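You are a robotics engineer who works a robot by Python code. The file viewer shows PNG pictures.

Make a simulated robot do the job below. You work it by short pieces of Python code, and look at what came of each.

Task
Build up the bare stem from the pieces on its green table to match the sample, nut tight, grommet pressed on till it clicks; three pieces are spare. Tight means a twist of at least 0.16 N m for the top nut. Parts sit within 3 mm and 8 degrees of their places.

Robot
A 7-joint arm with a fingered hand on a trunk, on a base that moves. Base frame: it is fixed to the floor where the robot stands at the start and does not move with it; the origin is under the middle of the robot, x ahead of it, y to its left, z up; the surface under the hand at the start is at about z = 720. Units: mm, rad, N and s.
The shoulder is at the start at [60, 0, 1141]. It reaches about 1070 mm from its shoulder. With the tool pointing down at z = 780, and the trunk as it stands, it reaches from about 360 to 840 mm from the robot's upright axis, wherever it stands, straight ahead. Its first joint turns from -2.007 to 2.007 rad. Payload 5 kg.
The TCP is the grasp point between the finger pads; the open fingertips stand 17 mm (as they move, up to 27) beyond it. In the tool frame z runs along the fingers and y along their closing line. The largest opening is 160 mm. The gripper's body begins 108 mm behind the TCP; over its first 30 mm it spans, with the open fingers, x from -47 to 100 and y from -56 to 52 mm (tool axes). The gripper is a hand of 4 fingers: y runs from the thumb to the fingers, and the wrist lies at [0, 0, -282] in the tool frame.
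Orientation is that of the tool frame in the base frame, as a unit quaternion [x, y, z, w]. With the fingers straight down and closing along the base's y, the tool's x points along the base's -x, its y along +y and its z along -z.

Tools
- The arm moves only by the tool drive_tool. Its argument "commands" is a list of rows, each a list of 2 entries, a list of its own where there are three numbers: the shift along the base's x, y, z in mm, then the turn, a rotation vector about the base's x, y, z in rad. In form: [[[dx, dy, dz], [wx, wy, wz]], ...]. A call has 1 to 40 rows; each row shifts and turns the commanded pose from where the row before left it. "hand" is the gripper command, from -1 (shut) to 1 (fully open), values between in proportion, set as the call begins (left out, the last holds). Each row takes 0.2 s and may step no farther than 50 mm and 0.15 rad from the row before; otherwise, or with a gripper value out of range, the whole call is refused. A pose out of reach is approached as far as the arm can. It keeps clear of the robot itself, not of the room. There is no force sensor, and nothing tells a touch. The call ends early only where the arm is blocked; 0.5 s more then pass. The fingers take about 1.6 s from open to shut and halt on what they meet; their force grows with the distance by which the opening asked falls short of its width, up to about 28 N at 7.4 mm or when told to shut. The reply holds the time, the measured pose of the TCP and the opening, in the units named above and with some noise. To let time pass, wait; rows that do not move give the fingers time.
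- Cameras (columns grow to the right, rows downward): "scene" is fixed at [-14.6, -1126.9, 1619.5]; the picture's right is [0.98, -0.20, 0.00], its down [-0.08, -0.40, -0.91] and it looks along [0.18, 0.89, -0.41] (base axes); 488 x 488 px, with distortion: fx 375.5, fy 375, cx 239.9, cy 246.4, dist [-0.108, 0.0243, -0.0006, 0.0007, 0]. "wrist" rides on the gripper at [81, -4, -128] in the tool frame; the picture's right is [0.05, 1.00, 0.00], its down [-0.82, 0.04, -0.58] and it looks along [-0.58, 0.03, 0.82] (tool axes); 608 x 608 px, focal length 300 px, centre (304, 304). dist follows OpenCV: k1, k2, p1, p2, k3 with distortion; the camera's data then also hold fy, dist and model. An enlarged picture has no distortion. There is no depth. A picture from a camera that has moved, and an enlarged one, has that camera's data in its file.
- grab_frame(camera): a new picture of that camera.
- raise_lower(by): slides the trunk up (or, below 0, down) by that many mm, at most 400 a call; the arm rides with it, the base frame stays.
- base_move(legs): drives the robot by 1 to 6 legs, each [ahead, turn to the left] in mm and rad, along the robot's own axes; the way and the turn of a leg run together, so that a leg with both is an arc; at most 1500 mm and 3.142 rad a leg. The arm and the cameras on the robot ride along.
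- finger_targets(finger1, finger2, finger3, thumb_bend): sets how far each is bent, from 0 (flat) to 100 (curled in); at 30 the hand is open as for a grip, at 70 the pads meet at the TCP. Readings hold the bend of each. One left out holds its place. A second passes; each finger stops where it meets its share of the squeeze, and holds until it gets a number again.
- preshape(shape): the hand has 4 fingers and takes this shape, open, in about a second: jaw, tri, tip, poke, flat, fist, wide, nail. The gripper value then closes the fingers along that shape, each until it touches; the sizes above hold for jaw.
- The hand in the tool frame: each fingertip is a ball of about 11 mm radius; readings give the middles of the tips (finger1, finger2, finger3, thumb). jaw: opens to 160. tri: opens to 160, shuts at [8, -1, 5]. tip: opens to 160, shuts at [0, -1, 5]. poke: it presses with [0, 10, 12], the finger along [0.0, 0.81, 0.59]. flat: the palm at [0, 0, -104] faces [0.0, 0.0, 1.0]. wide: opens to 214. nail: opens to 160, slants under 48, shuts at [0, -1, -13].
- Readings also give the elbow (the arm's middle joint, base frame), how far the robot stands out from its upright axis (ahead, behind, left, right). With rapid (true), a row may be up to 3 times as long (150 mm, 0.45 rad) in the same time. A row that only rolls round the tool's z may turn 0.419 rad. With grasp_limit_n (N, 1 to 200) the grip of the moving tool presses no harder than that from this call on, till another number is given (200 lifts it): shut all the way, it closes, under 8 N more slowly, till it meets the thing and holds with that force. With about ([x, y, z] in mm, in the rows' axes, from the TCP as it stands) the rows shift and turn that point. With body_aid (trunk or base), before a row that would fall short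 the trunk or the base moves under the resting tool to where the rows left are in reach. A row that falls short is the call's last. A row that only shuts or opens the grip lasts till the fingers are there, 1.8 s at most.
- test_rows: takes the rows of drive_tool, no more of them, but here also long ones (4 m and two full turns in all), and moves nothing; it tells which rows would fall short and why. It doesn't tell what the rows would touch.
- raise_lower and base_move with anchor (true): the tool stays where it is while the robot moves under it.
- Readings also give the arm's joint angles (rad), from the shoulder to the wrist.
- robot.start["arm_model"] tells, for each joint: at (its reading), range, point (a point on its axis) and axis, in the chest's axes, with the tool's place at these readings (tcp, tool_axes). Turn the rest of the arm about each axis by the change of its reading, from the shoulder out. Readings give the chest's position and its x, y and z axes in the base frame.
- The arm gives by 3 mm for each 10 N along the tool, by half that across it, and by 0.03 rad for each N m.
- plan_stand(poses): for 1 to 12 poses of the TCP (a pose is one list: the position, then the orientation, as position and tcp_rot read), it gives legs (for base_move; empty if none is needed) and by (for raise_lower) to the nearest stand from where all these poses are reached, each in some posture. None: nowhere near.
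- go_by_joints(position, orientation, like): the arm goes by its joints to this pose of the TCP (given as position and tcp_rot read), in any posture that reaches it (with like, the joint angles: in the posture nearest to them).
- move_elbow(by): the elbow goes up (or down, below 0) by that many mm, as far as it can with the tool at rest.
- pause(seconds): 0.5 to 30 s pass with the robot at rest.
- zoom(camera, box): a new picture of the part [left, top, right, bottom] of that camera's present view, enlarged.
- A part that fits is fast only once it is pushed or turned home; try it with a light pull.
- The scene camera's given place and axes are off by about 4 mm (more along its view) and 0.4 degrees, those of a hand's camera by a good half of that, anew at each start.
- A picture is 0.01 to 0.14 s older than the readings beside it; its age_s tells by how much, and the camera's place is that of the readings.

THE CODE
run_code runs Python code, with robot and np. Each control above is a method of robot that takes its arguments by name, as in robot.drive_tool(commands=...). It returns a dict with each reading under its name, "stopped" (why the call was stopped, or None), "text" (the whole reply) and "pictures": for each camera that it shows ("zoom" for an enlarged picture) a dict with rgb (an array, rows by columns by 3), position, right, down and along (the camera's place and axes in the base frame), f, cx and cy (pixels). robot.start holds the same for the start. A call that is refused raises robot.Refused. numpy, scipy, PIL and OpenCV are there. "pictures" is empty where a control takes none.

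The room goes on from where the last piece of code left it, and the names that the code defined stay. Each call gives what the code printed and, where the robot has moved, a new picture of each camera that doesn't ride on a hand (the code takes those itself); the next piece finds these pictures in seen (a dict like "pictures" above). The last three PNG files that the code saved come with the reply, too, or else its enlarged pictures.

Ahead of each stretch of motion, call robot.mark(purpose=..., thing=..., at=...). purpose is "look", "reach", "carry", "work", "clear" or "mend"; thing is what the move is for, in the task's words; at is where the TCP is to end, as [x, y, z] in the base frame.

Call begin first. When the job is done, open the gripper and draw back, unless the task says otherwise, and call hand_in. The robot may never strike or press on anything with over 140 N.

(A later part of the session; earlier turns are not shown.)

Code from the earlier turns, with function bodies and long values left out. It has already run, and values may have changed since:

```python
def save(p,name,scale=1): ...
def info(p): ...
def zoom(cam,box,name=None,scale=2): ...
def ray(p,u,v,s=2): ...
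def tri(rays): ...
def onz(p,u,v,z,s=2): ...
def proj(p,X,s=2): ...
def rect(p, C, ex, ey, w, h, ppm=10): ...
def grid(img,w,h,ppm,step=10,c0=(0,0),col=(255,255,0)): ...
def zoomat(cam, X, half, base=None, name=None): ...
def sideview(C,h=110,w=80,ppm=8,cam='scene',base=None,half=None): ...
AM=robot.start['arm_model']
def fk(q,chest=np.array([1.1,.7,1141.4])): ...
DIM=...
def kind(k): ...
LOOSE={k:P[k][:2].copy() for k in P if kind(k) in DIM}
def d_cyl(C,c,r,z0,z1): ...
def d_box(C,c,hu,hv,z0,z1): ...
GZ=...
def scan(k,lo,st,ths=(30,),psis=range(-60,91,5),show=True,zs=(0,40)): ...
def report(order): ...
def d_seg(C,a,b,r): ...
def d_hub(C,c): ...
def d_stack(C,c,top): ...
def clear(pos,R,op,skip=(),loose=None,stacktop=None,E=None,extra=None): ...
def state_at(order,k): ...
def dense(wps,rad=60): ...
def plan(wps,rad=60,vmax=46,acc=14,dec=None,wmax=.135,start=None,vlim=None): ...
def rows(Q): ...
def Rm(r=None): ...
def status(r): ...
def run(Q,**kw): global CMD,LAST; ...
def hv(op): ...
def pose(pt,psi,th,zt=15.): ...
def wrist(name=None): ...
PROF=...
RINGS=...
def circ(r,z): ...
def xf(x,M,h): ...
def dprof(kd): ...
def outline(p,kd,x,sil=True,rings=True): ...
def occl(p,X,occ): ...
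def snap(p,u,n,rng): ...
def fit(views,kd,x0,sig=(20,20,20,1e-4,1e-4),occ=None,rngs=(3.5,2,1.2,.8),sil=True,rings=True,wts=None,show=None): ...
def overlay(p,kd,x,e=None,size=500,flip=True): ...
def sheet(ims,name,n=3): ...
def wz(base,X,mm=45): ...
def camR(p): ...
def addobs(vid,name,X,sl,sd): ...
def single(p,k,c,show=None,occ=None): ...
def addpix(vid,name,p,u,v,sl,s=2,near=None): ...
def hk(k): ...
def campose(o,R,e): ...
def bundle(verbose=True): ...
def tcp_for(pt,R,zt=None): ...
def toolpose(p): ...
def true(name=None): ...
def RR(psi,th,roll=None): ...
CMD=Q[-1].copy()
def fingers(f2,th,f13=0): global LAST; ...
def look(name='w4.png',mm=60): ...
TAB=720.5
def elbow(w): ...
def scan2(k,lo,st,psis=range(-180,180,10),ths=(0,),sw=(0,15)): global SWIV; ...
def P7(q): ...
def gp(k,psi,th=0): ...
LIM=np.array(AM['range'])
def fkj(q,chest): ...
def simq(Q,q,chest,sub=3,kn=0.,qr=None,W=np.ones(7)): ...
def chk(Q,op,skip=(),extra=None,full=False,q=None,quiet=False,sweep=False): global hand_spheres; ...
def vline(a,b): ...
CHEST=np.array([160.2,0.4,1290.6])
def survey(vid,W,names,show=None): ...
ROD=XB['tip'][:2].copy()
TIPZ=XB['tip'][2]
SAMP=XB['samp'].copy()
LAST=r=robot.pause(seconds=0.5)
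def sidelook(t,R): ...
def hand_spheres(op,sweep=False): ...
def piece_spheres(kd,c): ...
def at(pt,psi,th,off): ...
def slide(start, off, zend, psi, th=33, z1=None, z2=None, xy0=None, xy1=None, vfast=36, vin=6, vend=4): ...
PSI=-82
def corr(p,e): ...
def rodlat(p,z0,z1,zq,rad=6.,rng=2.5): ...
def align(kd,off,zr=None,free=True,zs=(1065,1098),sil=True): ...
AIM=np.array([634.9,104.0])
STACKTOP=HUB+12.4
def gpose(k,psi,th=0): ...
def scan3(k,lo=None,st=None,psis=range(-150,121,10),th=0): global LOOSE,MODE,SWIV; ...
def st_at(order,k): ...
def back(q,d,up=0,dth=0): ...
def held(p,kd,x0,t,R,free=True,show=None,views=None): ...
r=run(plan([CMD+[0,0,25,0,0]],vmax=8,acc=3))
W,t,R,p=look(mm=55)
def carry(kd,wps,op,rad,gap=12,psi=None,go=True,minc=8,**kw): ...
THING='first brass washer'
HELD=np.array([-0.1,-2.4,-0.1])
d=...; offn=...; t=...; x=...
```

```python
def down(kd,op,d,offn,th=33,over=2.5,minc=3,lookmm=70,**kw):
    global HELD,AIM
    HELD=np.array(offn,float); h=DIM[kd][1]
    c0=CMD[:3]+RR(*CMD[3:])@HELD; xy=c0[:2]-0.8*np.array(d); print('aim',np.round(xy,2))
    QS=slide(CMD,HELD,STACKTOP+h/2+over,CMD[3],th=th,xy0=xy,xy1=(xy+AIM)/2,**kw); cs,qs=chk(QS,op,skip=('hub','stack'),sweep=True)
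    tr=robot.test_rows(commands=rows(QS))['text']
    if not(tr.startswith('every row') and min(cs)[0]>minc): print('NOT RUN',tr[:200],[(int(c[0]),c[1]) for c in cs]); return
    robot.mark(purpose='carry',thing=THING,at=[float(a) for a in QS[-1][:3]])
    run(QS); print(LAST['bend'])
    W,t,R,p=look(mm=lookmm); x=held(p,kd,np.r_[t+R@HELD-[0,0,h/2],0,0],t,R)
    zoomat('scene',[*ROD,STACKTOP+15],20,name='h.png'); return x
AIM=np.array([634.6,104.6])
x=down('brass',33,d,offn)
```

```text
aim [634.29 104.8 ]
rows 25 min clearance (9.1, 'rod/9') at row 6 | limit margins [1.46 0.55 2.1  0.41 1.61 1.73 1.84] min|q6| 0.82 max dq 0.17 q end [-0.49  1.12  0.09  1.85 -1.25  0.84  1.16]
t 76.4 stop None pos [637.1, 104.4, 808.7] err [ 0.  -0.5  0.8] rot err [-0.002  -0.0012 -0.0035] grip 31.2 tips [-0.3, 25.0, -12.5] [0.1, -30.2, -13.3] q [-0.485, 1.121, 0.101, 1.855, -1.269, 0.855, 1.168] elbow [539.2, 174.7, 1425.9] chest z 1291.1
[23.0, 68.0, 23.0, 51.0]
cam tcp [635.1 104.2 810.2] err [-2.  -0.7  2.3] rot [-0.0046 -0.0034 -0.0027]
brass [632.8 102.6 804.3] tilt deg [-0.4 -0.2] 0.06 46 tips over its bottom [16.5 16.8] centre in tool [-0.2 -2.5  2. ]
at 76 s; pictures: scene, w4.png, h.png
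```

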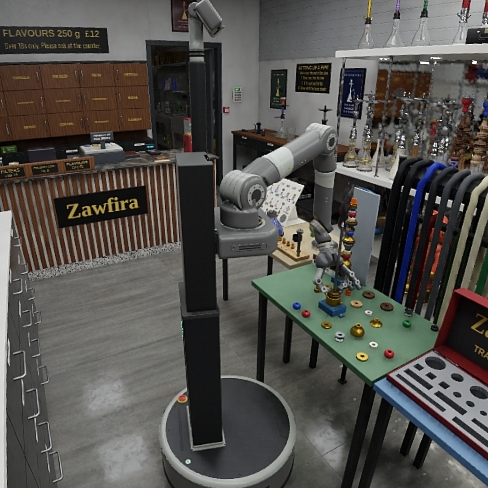

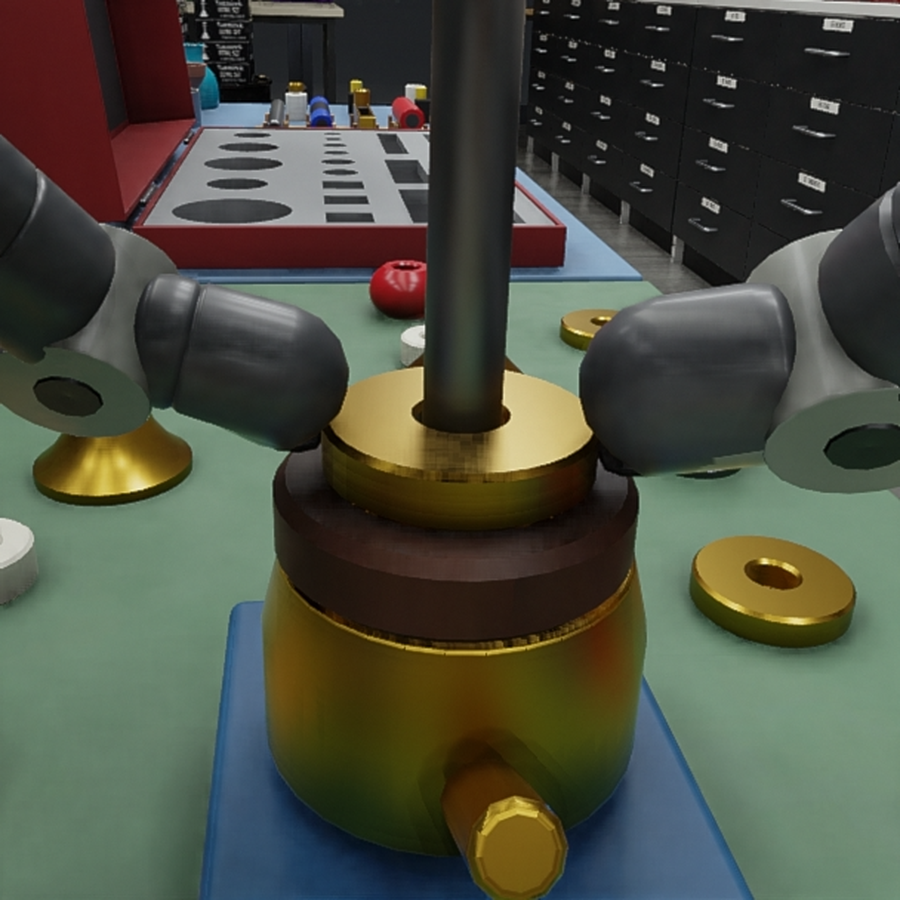

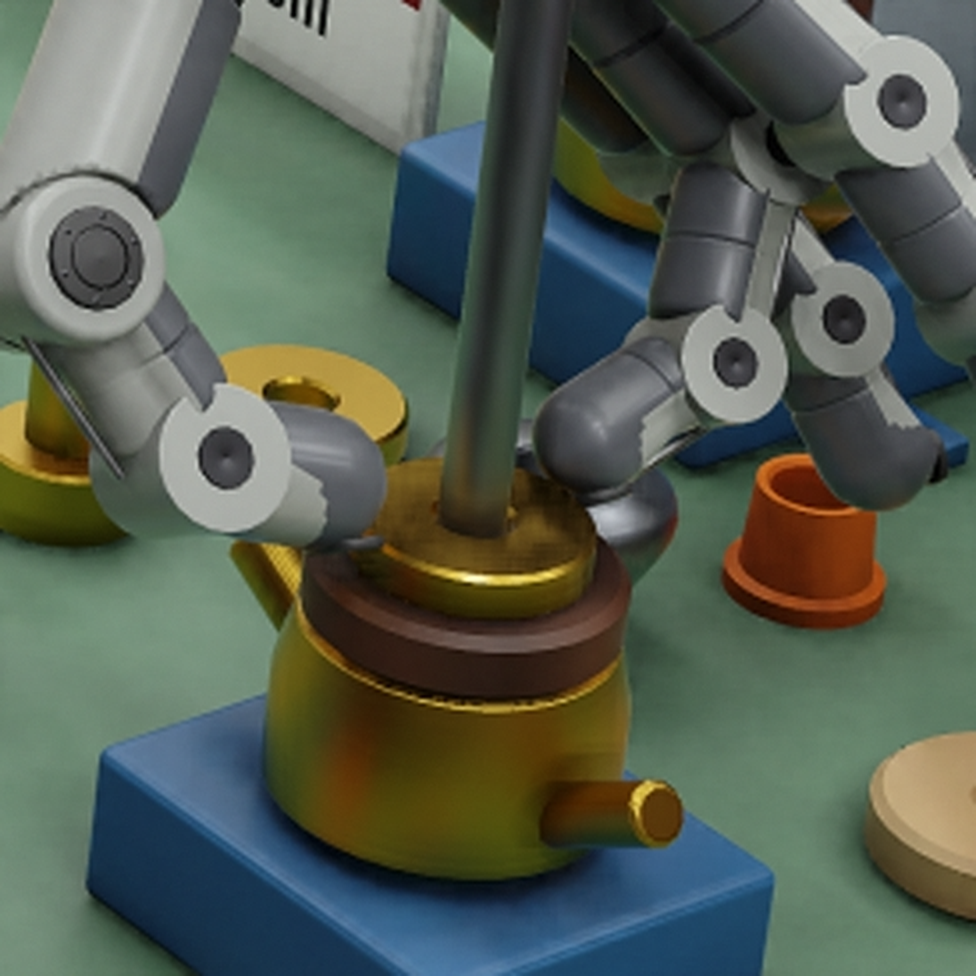

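```python
import time
AXS=np.array(AM['axis'],float); AXS/=np.linalg.norm(AXS,axis=1)[:,None]; PTS=np.array(AM['point'],float); Q0=np.array(AM['at']); TCP0=np.array(AM['tcp'],float); TAX=np.array(AM['tool_axes'],float).T
KS=np.array([[[0,-a[2],a[1]],[a[2],0,-a[0]],[-a[1],a[0],0]] for a in AXS]); K2=KS@KS; I3=np.eye(3)
def RRv(ps,th):
    a=np.radians(ps);b=np.radians(th);ca,sa,cb,sb=np.cos(a),np.sin(a),np.cos(b),np.sin(b);z=0*ca
    return np.stack([np.stack([-cb*ca,-sa,sb*ca],-1),np.stack([-cb*sa,ca,sb*sa],-1),np.stack([-sb,z,-cb],-1)],-2)
assert np.allclose(RRv(np.array([-40.]),np.array([20.]))[0],RR(-40,20))
def fkf(q):
    d=q-Q0; Ls=I3+np.sin(d)[:,None,None]*KS+(1-np.cos(d))[:,None,None]*K2
    R=I3;t=CHEST.copy();p=np.empty((7,3));a=np.empty((7,3))
    for i in range(7):
        p[i]=R@PTS[i]+t; a[i]=R@AXS[i]; R=R@Ls[i]; t=p[i]-R@PTS[i]
    return R@TCP0+t,R@TAX,p,a
def simf(Q,q):
    q=np.array(q,float); Rs=RRv(Q[:,3],Q[:,4]); qs=[];E=[]
    for c,Rt in zip(Q,Rs):
        t,R,p,a=fkf(q); M=Rt@R.T; e=np.r_[(c[:3]-t)/400,(M[2,1]-M[1,2])/2,(M[0,2]-M[2,0])/2,(M[1,0]-M[0,1])/2]
        r_=(t-p)/400; J=np.vstack([a[:,1]*r_[:,2]-a[:,2]*r_[:,1],a[:,2]*r_[:,0]-a[:,0]*r_[:,2],a[:,0]*r_[:,1]-a[:,1]*r_[:,0],a.T])
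        dq=J.T@np.linalg.solve(J@J.T+1e-4*np.eye(6),e); q=q+dq; qs.append(q); E.append(p[3]+sum(np.cross(a[i],p[3]-p[i])*dq[i] for i in range(3)))
    return np.array(qs),np.array(E)
def obstacles(C,skip):
    s=SAMP[:2]
    D={'rod':lambda:d_cyl(C,ROD,6,700,TIPZ),'stack':lambda:d_stack(C,ROD,STACKTOP),'hub':lambda:d_hub(C,ROD),'block':lambda:d_box(C,ROD,39,45,700,750),'lug':lambda:d_box(C,ROD,12,67,700,728),
       'samp':lambda:d_stack(C,s,1148),'shub':lambda:d_hub(C,s),'sblock':lambda:d_box(C,s,39,45,700,750),'slug':lambda:d_box(C,s,12,67,700,728),
       'board':lambda:d_box(C,np.array([852,327.]),4,77,700,1166),'sign':lambda:d_box(C,np.array([733,450.]),8,76,700,790),
       'case':lambda:d_box(C,np.array([890,-450.]),250,200,700,775),'lid':lambda:d_box(C,np.array([1010,-410.]),80,200,700,1000),'rack':lambda:d_box(C,np.array([1050,150.]),40,600,300,1400),
       'chest':lambda:d_cyl(C,CHEST[:2]+[50,0],150,CHEST[2]-330,CHEST[2]-90)}
    for k,c in LOOSE.items(): D[k]=lambda k=k,c=c:d_cyl(C,c,DIM[kind(k)][0]/2,700,TAB+DIM[kind(k)][1])
    return {k:f() for k,f in D.items() if k not in skip}
def evalpath(Q,S,q,skip=(),sub=2):
    tt=np.linspace(0,len(Q)-1,(len(Q)-1)*sub+1); D=np.stack([np.interp(tt,np.arange(len(Q)),Q[:,j]) for j in range(5)],1)
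    qs,E=simf(D,q); Rs=RRv(D[:,3],D[:,4]); C=D[:,None,:3]+np.einsum('nij,sj->nsi',Rs,S[:,:3]); w=D[:,:3]-282*Rs[:,:,2]
    f=np.linspace(0,1,12); C=np.concatenate([C,w[:,None]+(E-w)[:,None]*f[None,:,None]],1); rad=np.r_[S[:,3],np.linspace(50,62,12)]
    O=obstacles(C.reshape(-1,3),skip); names=list(O); V=(np.array([O[k] for k in names]).reshape(len(names),len(D),-1)-rad).min(2)
    return D,V,names,qs
def optpath(start,goal,wps,S,q=None,skip=(),pre=(),post=(),margin=22,iters=350,kw=None,rad=70,freeze_tilt=False,seed=0):
    q=LAST['joint angles'] if q is None else q; kw=dict(vmax=45,acc=11,dec=9) if kw is None else kw; rng=np.random.default_rng(seed)
    def build(W):
        pts=list(pre)+list(W)+list(post)+[goal]; rads=[35]*len(pre)+[rad]*len(W)+[35]*len(post)
        return plan(pts,rad=rads,start=start,**kw)
    def cost(W):
        Q=build(W); D,V,names,qs=evalpath(Q,S,q,skip)
        st=np.linalg.norm(np.diff(D[:,:3],axis=0),axis=1); s=np.r_[0,np.cumsum(st)]
        need=np.minimum(margin,np.minimum(V[:,:1]-1+.12*s,V[:,-1:]-1+.12*(s[-1]-s)))
        pen=(np.maximum(need-V,0).max(0)**2).sum()*.05
        m=np.minimum(qs-LIM[:,0],LIM[:,1]-qs); pen+=(np.maximum(.16-m,0)**2).sum()*300+np.maximum(abs(np.diff(qs,axis=0))-.11,0).sum()*20
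        rot=np.radians(abs(np.diff(D[:,3:],axis=0)).sum()); a=np.diff(Q[:,:3],2,axis=0)
        return s[-1]/45+rot*2+pen+(a*a).sum()*.0015+(np.maximum(-D[:,4],0)**2).sum()*.01,Q,pen
    W=np.array(wps,float); best,Q,pen=cost(W); t0=time.time()
    for i in range(iters):
        sg=(1-i/iters)*.9+.1; W2=W.copy(); j=rng.integers(len(W)); m=rng.random(5)<.6
        W2[j]+=rng.normal(size=5)*np.array([25,25,30,10,0 if freeze_tilt else 4])*sg*m
        c,Q2,p2=cost(W2)
        if c<best: best,Q,pen,W=c,Q2,p2,W2
        if time.time()-t0>40: break
    D,V,names,qs=evalpath(Q,S,q,skip); m=np.minimum(qs-LIM[:,0],LIM[:,1]-qs).min(0)
    print('cost %.1f pen %.1f rows %d its %d'%(best,pen,len(Q)-1,i),'wps',np.round(W).astype(int).tolist()); print(' clr',' '.join('%d%s'%(V[:,i].min(),names[V[:,i].argmin()][:4]) for i in range(0,len(D),2))); print(' margins',np.round(m,2),'q end',np.round(qs[-1],2))
    return Q,best,pen
LOOSE_BAK=dict(LOOSE)
STACKTOP+=8.5; MODE='tip'; GZ['onion']=14.0
g=gpose('onion',-113); hov=g+[0,0,55,0,0]; S=hand_spheres(100)
QA_,cA,_=optpath(CMD,hov,[[500,170,850,-85,15],[480,20,850,-100,0],[600,-70,830,-110,0]],S,pre=[back(CMD,50,10)],skip=('onion',))
QC_,cC,_=optpath(CMD,hov,[[637,125,1050,-82,30],[637,104,1180,-90,10],[660,-60,1130,-110,0]],S,skip=('onion',))
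```

```text
cost 19.3 pen 0.2 rows 20 its 349 wps [[475, 138, 871, -56, 32], [464, 47, 827, -109, 11], [568, -32, 800, -107, 10]]
 clr 15rod 20rod 23stac 28stac 25stac 37stac 56rod 36rod 22rod 25rod 28rod 23stac 29stac 51hub 42rod 21rod 29rod 46spoo 41spoo 40spoo 40spoo
 margins [1.21 1.2  2.22 0.15 0.88 1.95 0.55] q end [-0.15  1.07 -0.35  1.97 -1.87 -0.38  2.45]
cost 19.5 pen 0.0 rows 22 its 349 wps [[640, 125, 1065, -82, 35], [647, 40, 1065, -117, 13], [650, 35, 1056, -111, 10]]
 clr 15rod 15rod 17rod 19rod 22rod 26rod 31rod 38rod 37rod 32rod 27rod 25rod 24rod 28rod 21rod 27rod 35rod 48rod 61rod 73rod 56spoo 44spoo 40spoo
 margins [1.47 0.76 2.33 0.44 1.59 1.67 1.84] q end [ 0.28  1.03  0.11  1.97 -0.62  0.2   0.69]
at 76 s; pictures: none, as the robot has not moved
```

```python
def go(Q,**kw):
    tr=robot.test_rows(commands=rows(Q)[:40])['text']
    if not tr.startswith('every row'): print('NOT RUN',tr[:300]); return None
    return run(Q,**kw)
def fl(a): return [float(v) for v in a[:3]]
robot.mark(purpose='clear',thing=THING,at=fl(CMD))
LAST=r=robot.preshape(shape='tip'); status(r)
THING='brass bulb'; robot.mark(purpose='reach',thing=THING,at=fl(g))
r=go(QC_,hand=hv(70),grasp_limit_n=15)
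W,t,R=true('w4.png')
show=[]; survey('W12',W,['onion','white2','spool1','brassD','red2'],show); sheet(show,'fit.png',3)
ps=zoomat('scene',[*ROD,STACKTOP],16,name='h.png')
```

```text
t 77.3 stop None pos [636.1, 103.0, 807.6] err [-1.  -1.9 -0.3] rot err [-0.0008  0.0011 -0.0011] grip 158.6 tips [-0.2, 86.4, 8.6] [0.6, -89.6, 4.7] q [-0.482, 1.122, 0.101, 1.852, -1.267, 0.853, 1.161] elbow [539.5, 175.1, 1424.6] chest z 1290.9
t 82.2 stop None pos [661.9, -77.6, 793.7] err [-0.5 -0.9 -1. ] rot err [ 0.0017  0.0011 -0.0045] grip 69.8 tips [0.0, 44.8, 5.7] [-0.2, -47.5, 4.4] q [0.272, 1.03, 0.105, 1.967, -0.593, 0.201, 0.674] elbow [561.1, -89.7, 1456.2] chest z 1291.1
cam tcp [662.9 -76.7 793.9] err [ 0.5  0.1 -0.8] rot [ 0.0006  0.0009 -0.0033]
onion [660.6 -74.  764.5] 0.01 60
white2 [ 685.5 -157.8  726. ] 0.05 125
spool1 [582.6 -85.5 731.5] 0.24 76
brassD [ 614.3 -205.   724.8] 0.08 169
red2 [ 712.1 -218.5  733. ] 0.17 138
at 82 s; pictures: scene, w4.png, fit.png, h.png
```

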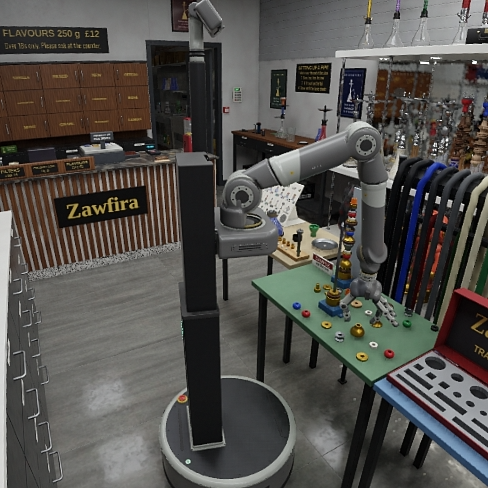

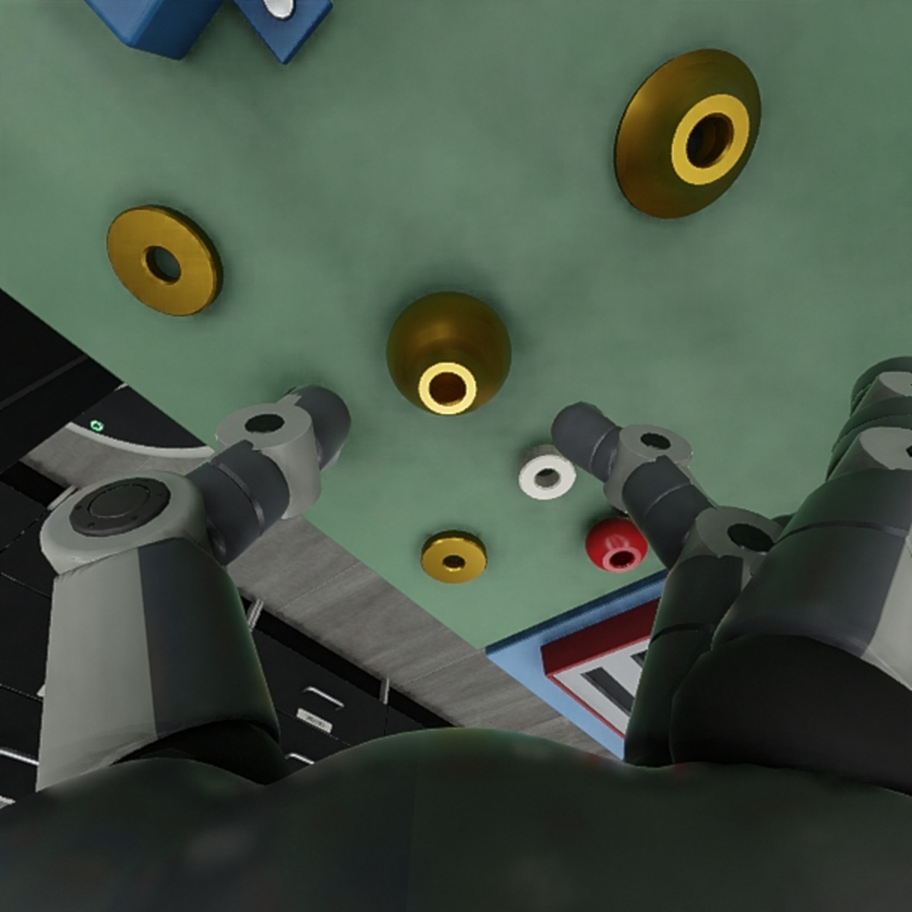

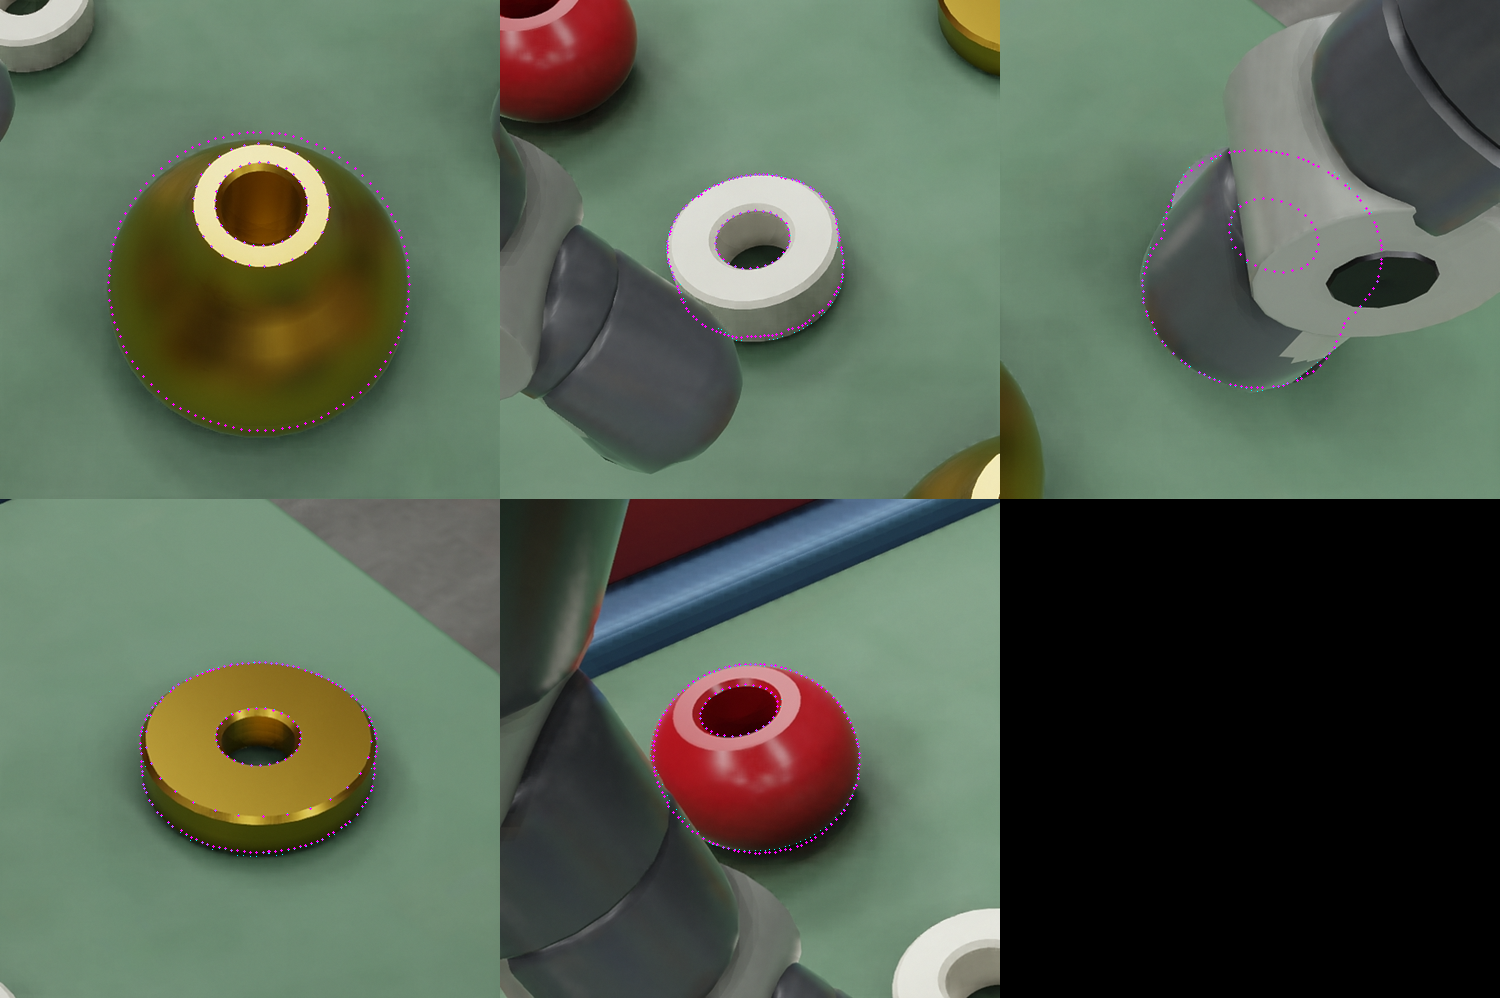

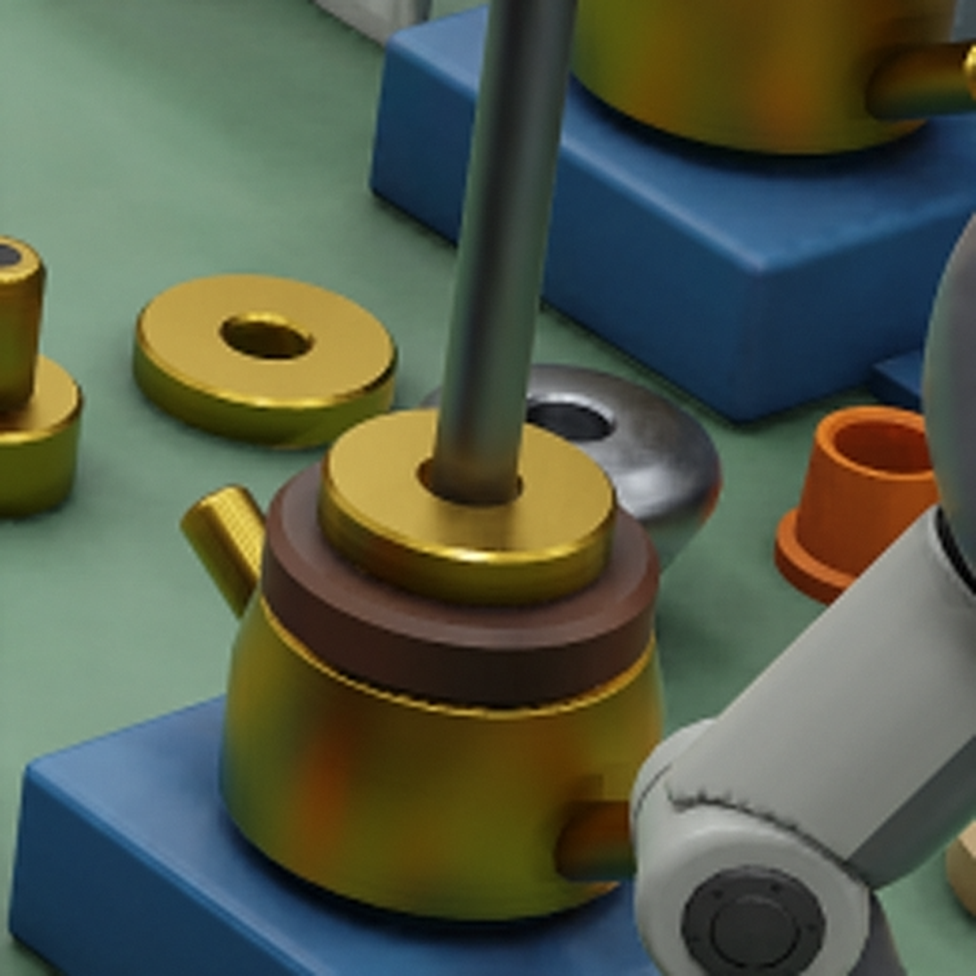

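```python
PROF['onion']=[(17,0),(22,2.5),(25.7,6),(27.3,10),(27.6,13),(27.2,17),(25.7,21.5),(23,26.5),(19.5,31),(15,35),(12.3,38.5),(11,44)]
GZ['onion']=12.8; LOOSE['onion']=np.array([661.3,-75.6]); g=gpose('onion',-113); print(g)
r=go(plan([g],vmax=20,acc=8,dec=4))
W,t,R,p=look(mm=60); x=held(p,'onion',np.r_[LOOSE['onion'],TAB],t,R,False)
```

```text
[ 662.22050485  -75.99073113  738.5        -113.            0.        ]
t 83.9 stop None pos [664.0, -76.8, 738.7] err [ 1.8 -0.8  0.2] rot err [ 0.      0.     -0.0045] grip 69.8 tips [0.0, 44.8, 5.7] [-0.2, -47.5, 4.4] q [0.23, 1.168, 0.065, 1.876, -0.571, 0.131, 0.702] elbow [583.4, -82.9, 1407.6] chest z 1291.1
cam tcp [663.3 -75.1 738.7] err [1.1 0.9 0.2] rot [-0.0009 -0.0007 -0.0043]
onion [659.8 -74.5 720. ] tilt deg [-0. -0.] 0.04 60 tips over its bottom [13.1 14.3] centre in tool [-0.8 -3.5 -3.3]
at 84 s; pictures: scene, w4.png
```

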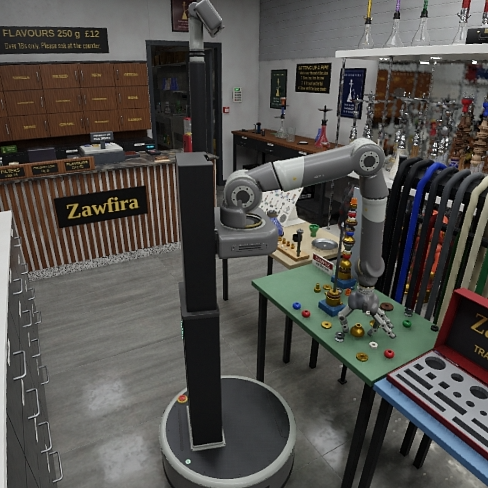

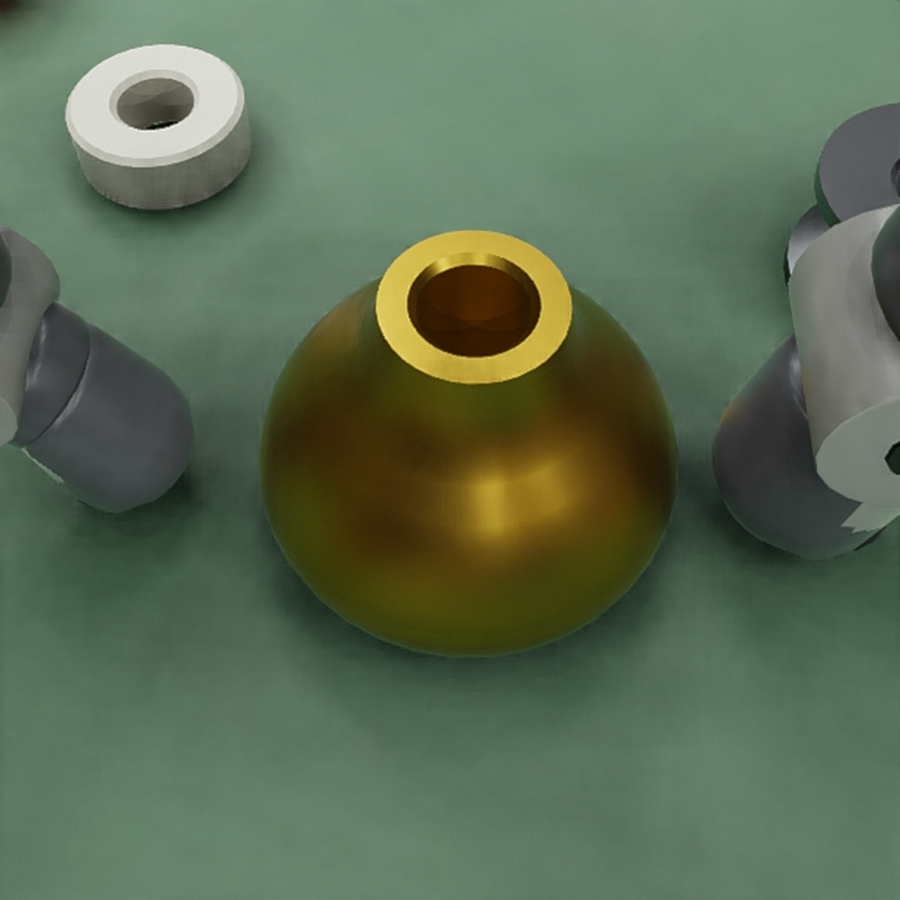

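```python
c1=CMD+np.r_[R@np.array([-0.6,-0.8,0.4]),0,0]
r=run(np.array([CMD,c1,c1,c1,c1,c1]),hand=-1,grasp_limit_n=12); print(r['bend'])
W,t,R,p=look(mm=60); x=held(p,'onion',x,t,R)
LOOSE.pop('onion')
if r['grip_width']>49:
    robot.mark(purpose='carry',thing=THING,at=[637,105,830])
    r=run(plan([CMD+[0,0,12,0,0]],vmax=6,acc=3)); print(r['bend'])
    W,t,R,p=look(mm=60); x=held(p,'onion',x+[0,0,12,0,0],t,R); sidelook(t,R)
```

```text
t 85.4 stop None pos [661.5, -76.6, 738.0] err [ 0.3 -0.4 -0.1] rot err [ 0.      0.     -0.0045] grip 51.2 tips [0.0, 35.9, 6.1] [-0.3, -39.3, 3.8] q [0.232, 1.168, 0.061, 1.88, -0.571, 0.127, 0.702] elbow [582.8, -82.5, 1406.3] chest z 1291.1
[8.0, 58.0, 9.0, 57.0]
cam tcp [661.4 -76.2 739.1] err [0.1 0.1 1. ] rot [-0.0014  0.0001 -0.0046]
onion [660.8 -75.1 720.8] tilt deg [-0.3  0.1] 0.03 60 tips over its bottom [12.2 14.5] centre in tool [ 0.8 -1.  -3.7]
t 86.7 stop None pos [660.7, -76.8, 751.2] err [-0.5 -0.6  1.1] rot err [ 0.      0.     -0.0045] grip 50.4 tips [0.0, 35.9, 6.1] [-0.6, -36.8, 4.2] q [0.236, 1.136, 0.066, 1.902, -0.569, 0.138, 0.695] elbow [580.0, -84.1, 1416.6] chest z 1291.1
[26.0, 57.0, 26.0, 58.0]
cam tcp [660.2 -76.3 749.9] err [-1.  -0.1 -0.2] rot [-0.0007 -0.0005 -0.0038]
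onion [660.1 -75.4 731.6] tilt deg [-0.2  0.1] 0.02 60 tips over its bottom [12.3 14.2] centre in tool [ 0.8 -0.5 -3.6]
at 87 s; pictures: scene, w4.png, h.png
```

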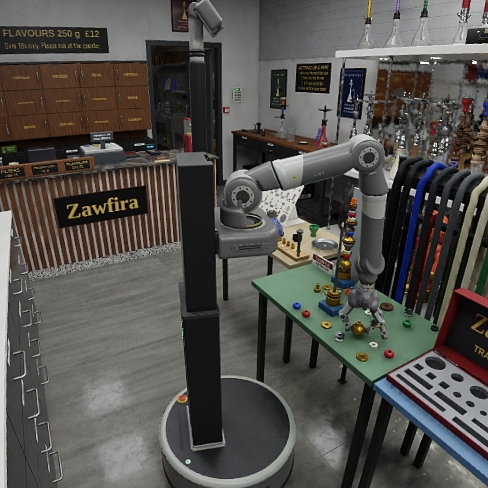

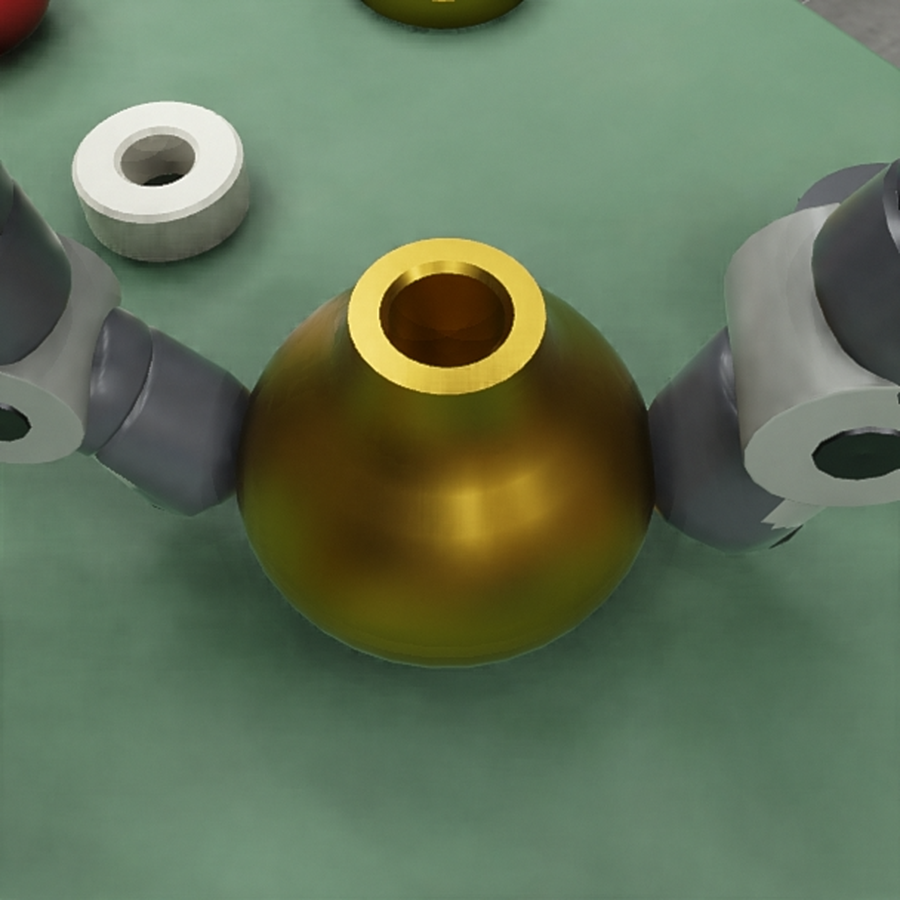

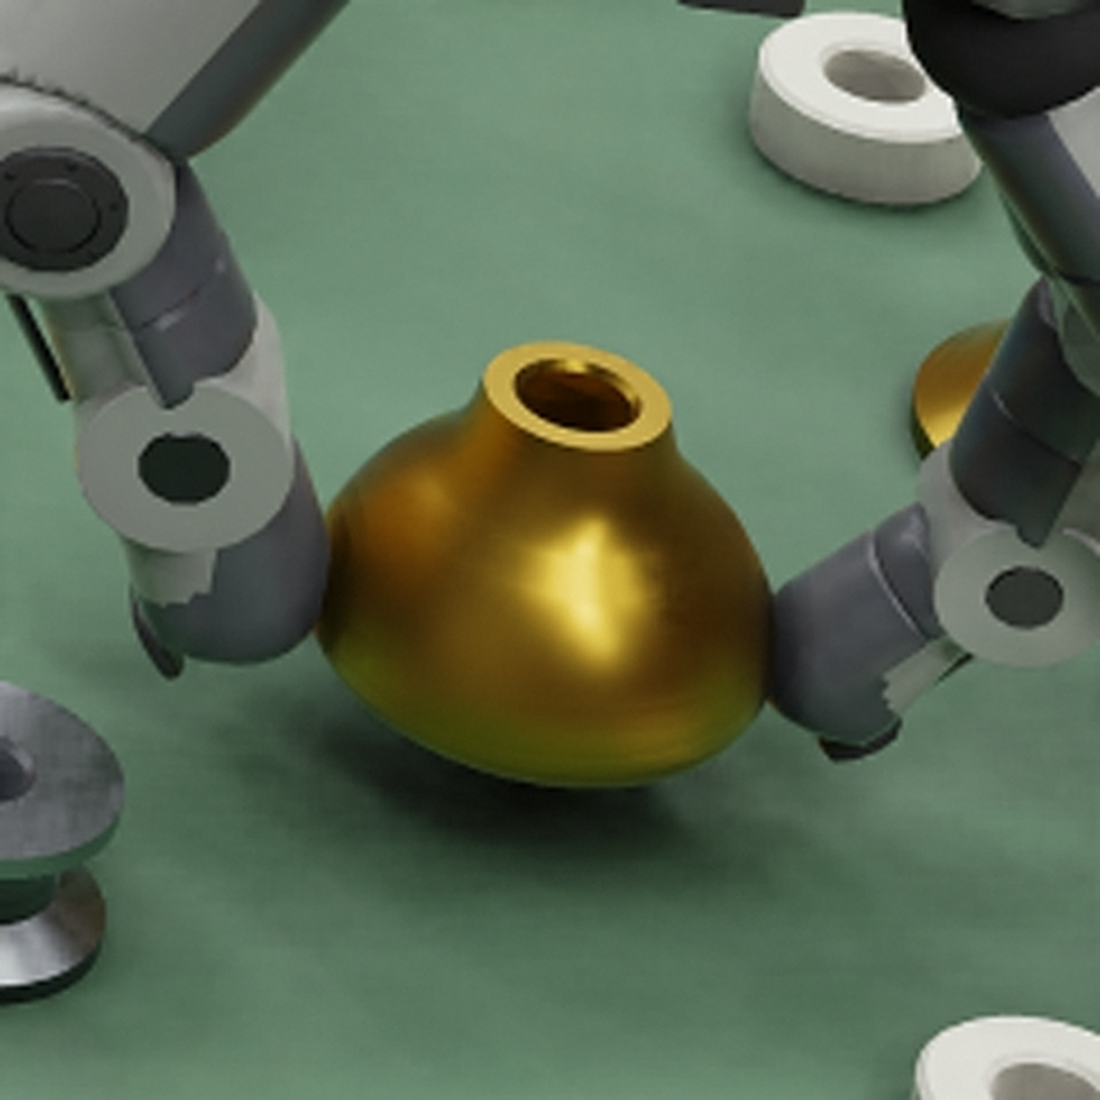

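```python
HELD=np.array([0.8,-0.5,-3.6])
if carry('onion',[CMD+[0,-5,180,8,0],[645,10,1165,-88,0]],51,[90,50]):
    d,offn,t,x=align('onion',HELD,sil=False)
```

```text
rows 18 min clearance (11.0, 'rod/56') at row 18 | limit margins [1.37 0.52 1.82 0.4  2.23 1.85 2.31] min|q6| 0.14 max dq 0.1 q end [ 0.43  0.24  0.74  2.12 -0.48  1.    0.03]
t 90.7 stop None pos [634.1, 102.1, 1150.7] err [-1.1 -1.8  0.3] rot err [-0.0015  0.0013  0.002 ] grip 50.1 tips [0.0, 35.9, 6.1] [-0.6, -36.8, 4.2] q [0.443, 0.237, 0.752, 2.122, -0.482, 1.002, 0.028] elbow [336.8, -26.5, 1660.2] chest z 1291.4
[27.0, 57.0, 27.0, 58.0]
cam tcp [ 634.6  102.1 1150.6] err [-0.6 -1.8  0.2] rot [-0.0016 -0.0003 -0.0011]
wrist fit [ 634.1  103.2 1132.5] tilt [-0.5 -0.4] 0.02 60 centre in tool [ 1.2 -0.3 -3.9]
rod lat wrist 2.04 0.09 0.0 39 scene 0.15 0.07 -0.2 40 | scene fit [ 636.5  102.1 1133.5] 0.04 59
piece-rod lateral: wrist -0.52 scene 1.55 => offset [ 0.84 -1.52] plain [-1.44 -0.53] gap over tip 12.5
at 91 s; pictures: scene, fit.png
```

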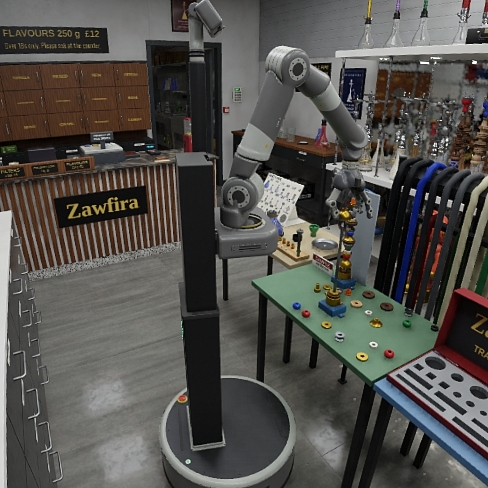

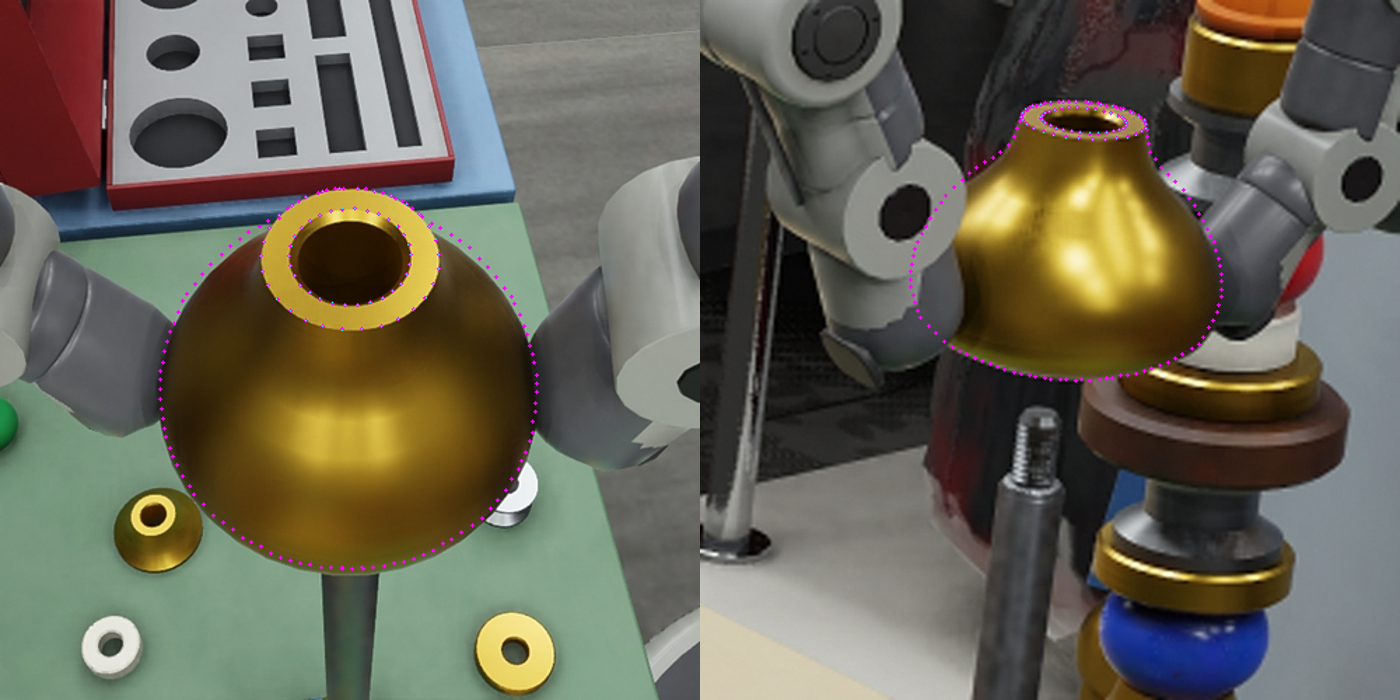

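```python
def down(kd,op,d,offn,t,th=33,over=2.0,minc=3,lookmm=70,pz=None,**kw):
    global HELD,AIM
    h=DIM[kd][1]; HELD=np.array(offn,float); pz=HELD[2] if pz is None else pz; piv=np.r_[HELD[:2],pz]; up=HELD[2]+h/2-pz   # pivot height over the piece's bottom
    c0=CMD[:3]+RR(*CMD[3:])@piv; xy=c0[:2]-0.8*(np.array(d)-0.4*(t-CMD[:3])[:2]); print('aim',np.round(xy,2),'pivot over bottom',round(up,1))
    QS=slide(CMD,piv,STACKTOP+up+over,CMD[3],th=th,xy0=xy,xy1=(xy+AIM)/2,**kw); cs,qs=chk(QS,op,skip=('hub','stack'),sweep=True)
    tr=robot.test_rows(commands=rows(QS))['text']
    if not(tr.startswith('every row') and min(cs)[0]>minc): print('NOT RUN',tr[:200],[(int(c[0]),c[1]) for c in cs]); return
    robot.mark(purpose='carry',thing=THING,at=fl(QS[-1]))
    run(QS); print(LAST['bend'])
    W,t,R,p=look(mm=lookmm); x=held(p,kd,np.r_[t+R@piv-[0,0,up],0,0],t,R); print('seat expected',STACKTOP)
    zoomat('scene',[*ROD,STACKTOP+15],20,name='h.png'); return x
x=down('onion',51,d,offn,t,pz=5.2)
```

```text
aim [633.84 105.65] pivot over bottom 12.9
rows 26 min clearance (17.8, 'rod/0') at row 5 | limit margins [1.51 0.55 1.81 0.4  1.42 1.64 1.82] min|q6| 0.85 max dq 0.14 q end [-0.34  1.09  0.27  1.89 -1.44  1.    1.18]
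t 96.2 stop None pos [635.2, 105.4, 830.4] err [ 0.9 -1.7  0.6] rot err [0.0023 0.0017 0.0002] grip 48.6 tips [0.2, 35.1, 5.6] [0.2, -35.7, 4.0] q [-0.33, 1.087, 0.276, 1.895, -1.447, 1.005, 1.18] elbow [557.6, 129.1, 1436.6] chest z 1291.6
[27.0, 58.0, 27.0, 58.0]
cam tcp [633.3 106.6 830.7] err [-0.9 -0.5  0.9] rot [ 0.004   0.0014 -0.0007]
onion [635.  105.8 810.8] tilt deg [15.4  0.1] 0.24 59 tips over its bottom [15.1 16.5] centre in tool [-2.   1.6 -1.2]
seat expected 809.9
at 96 s; pictures: scene, w4.png, h.png
```

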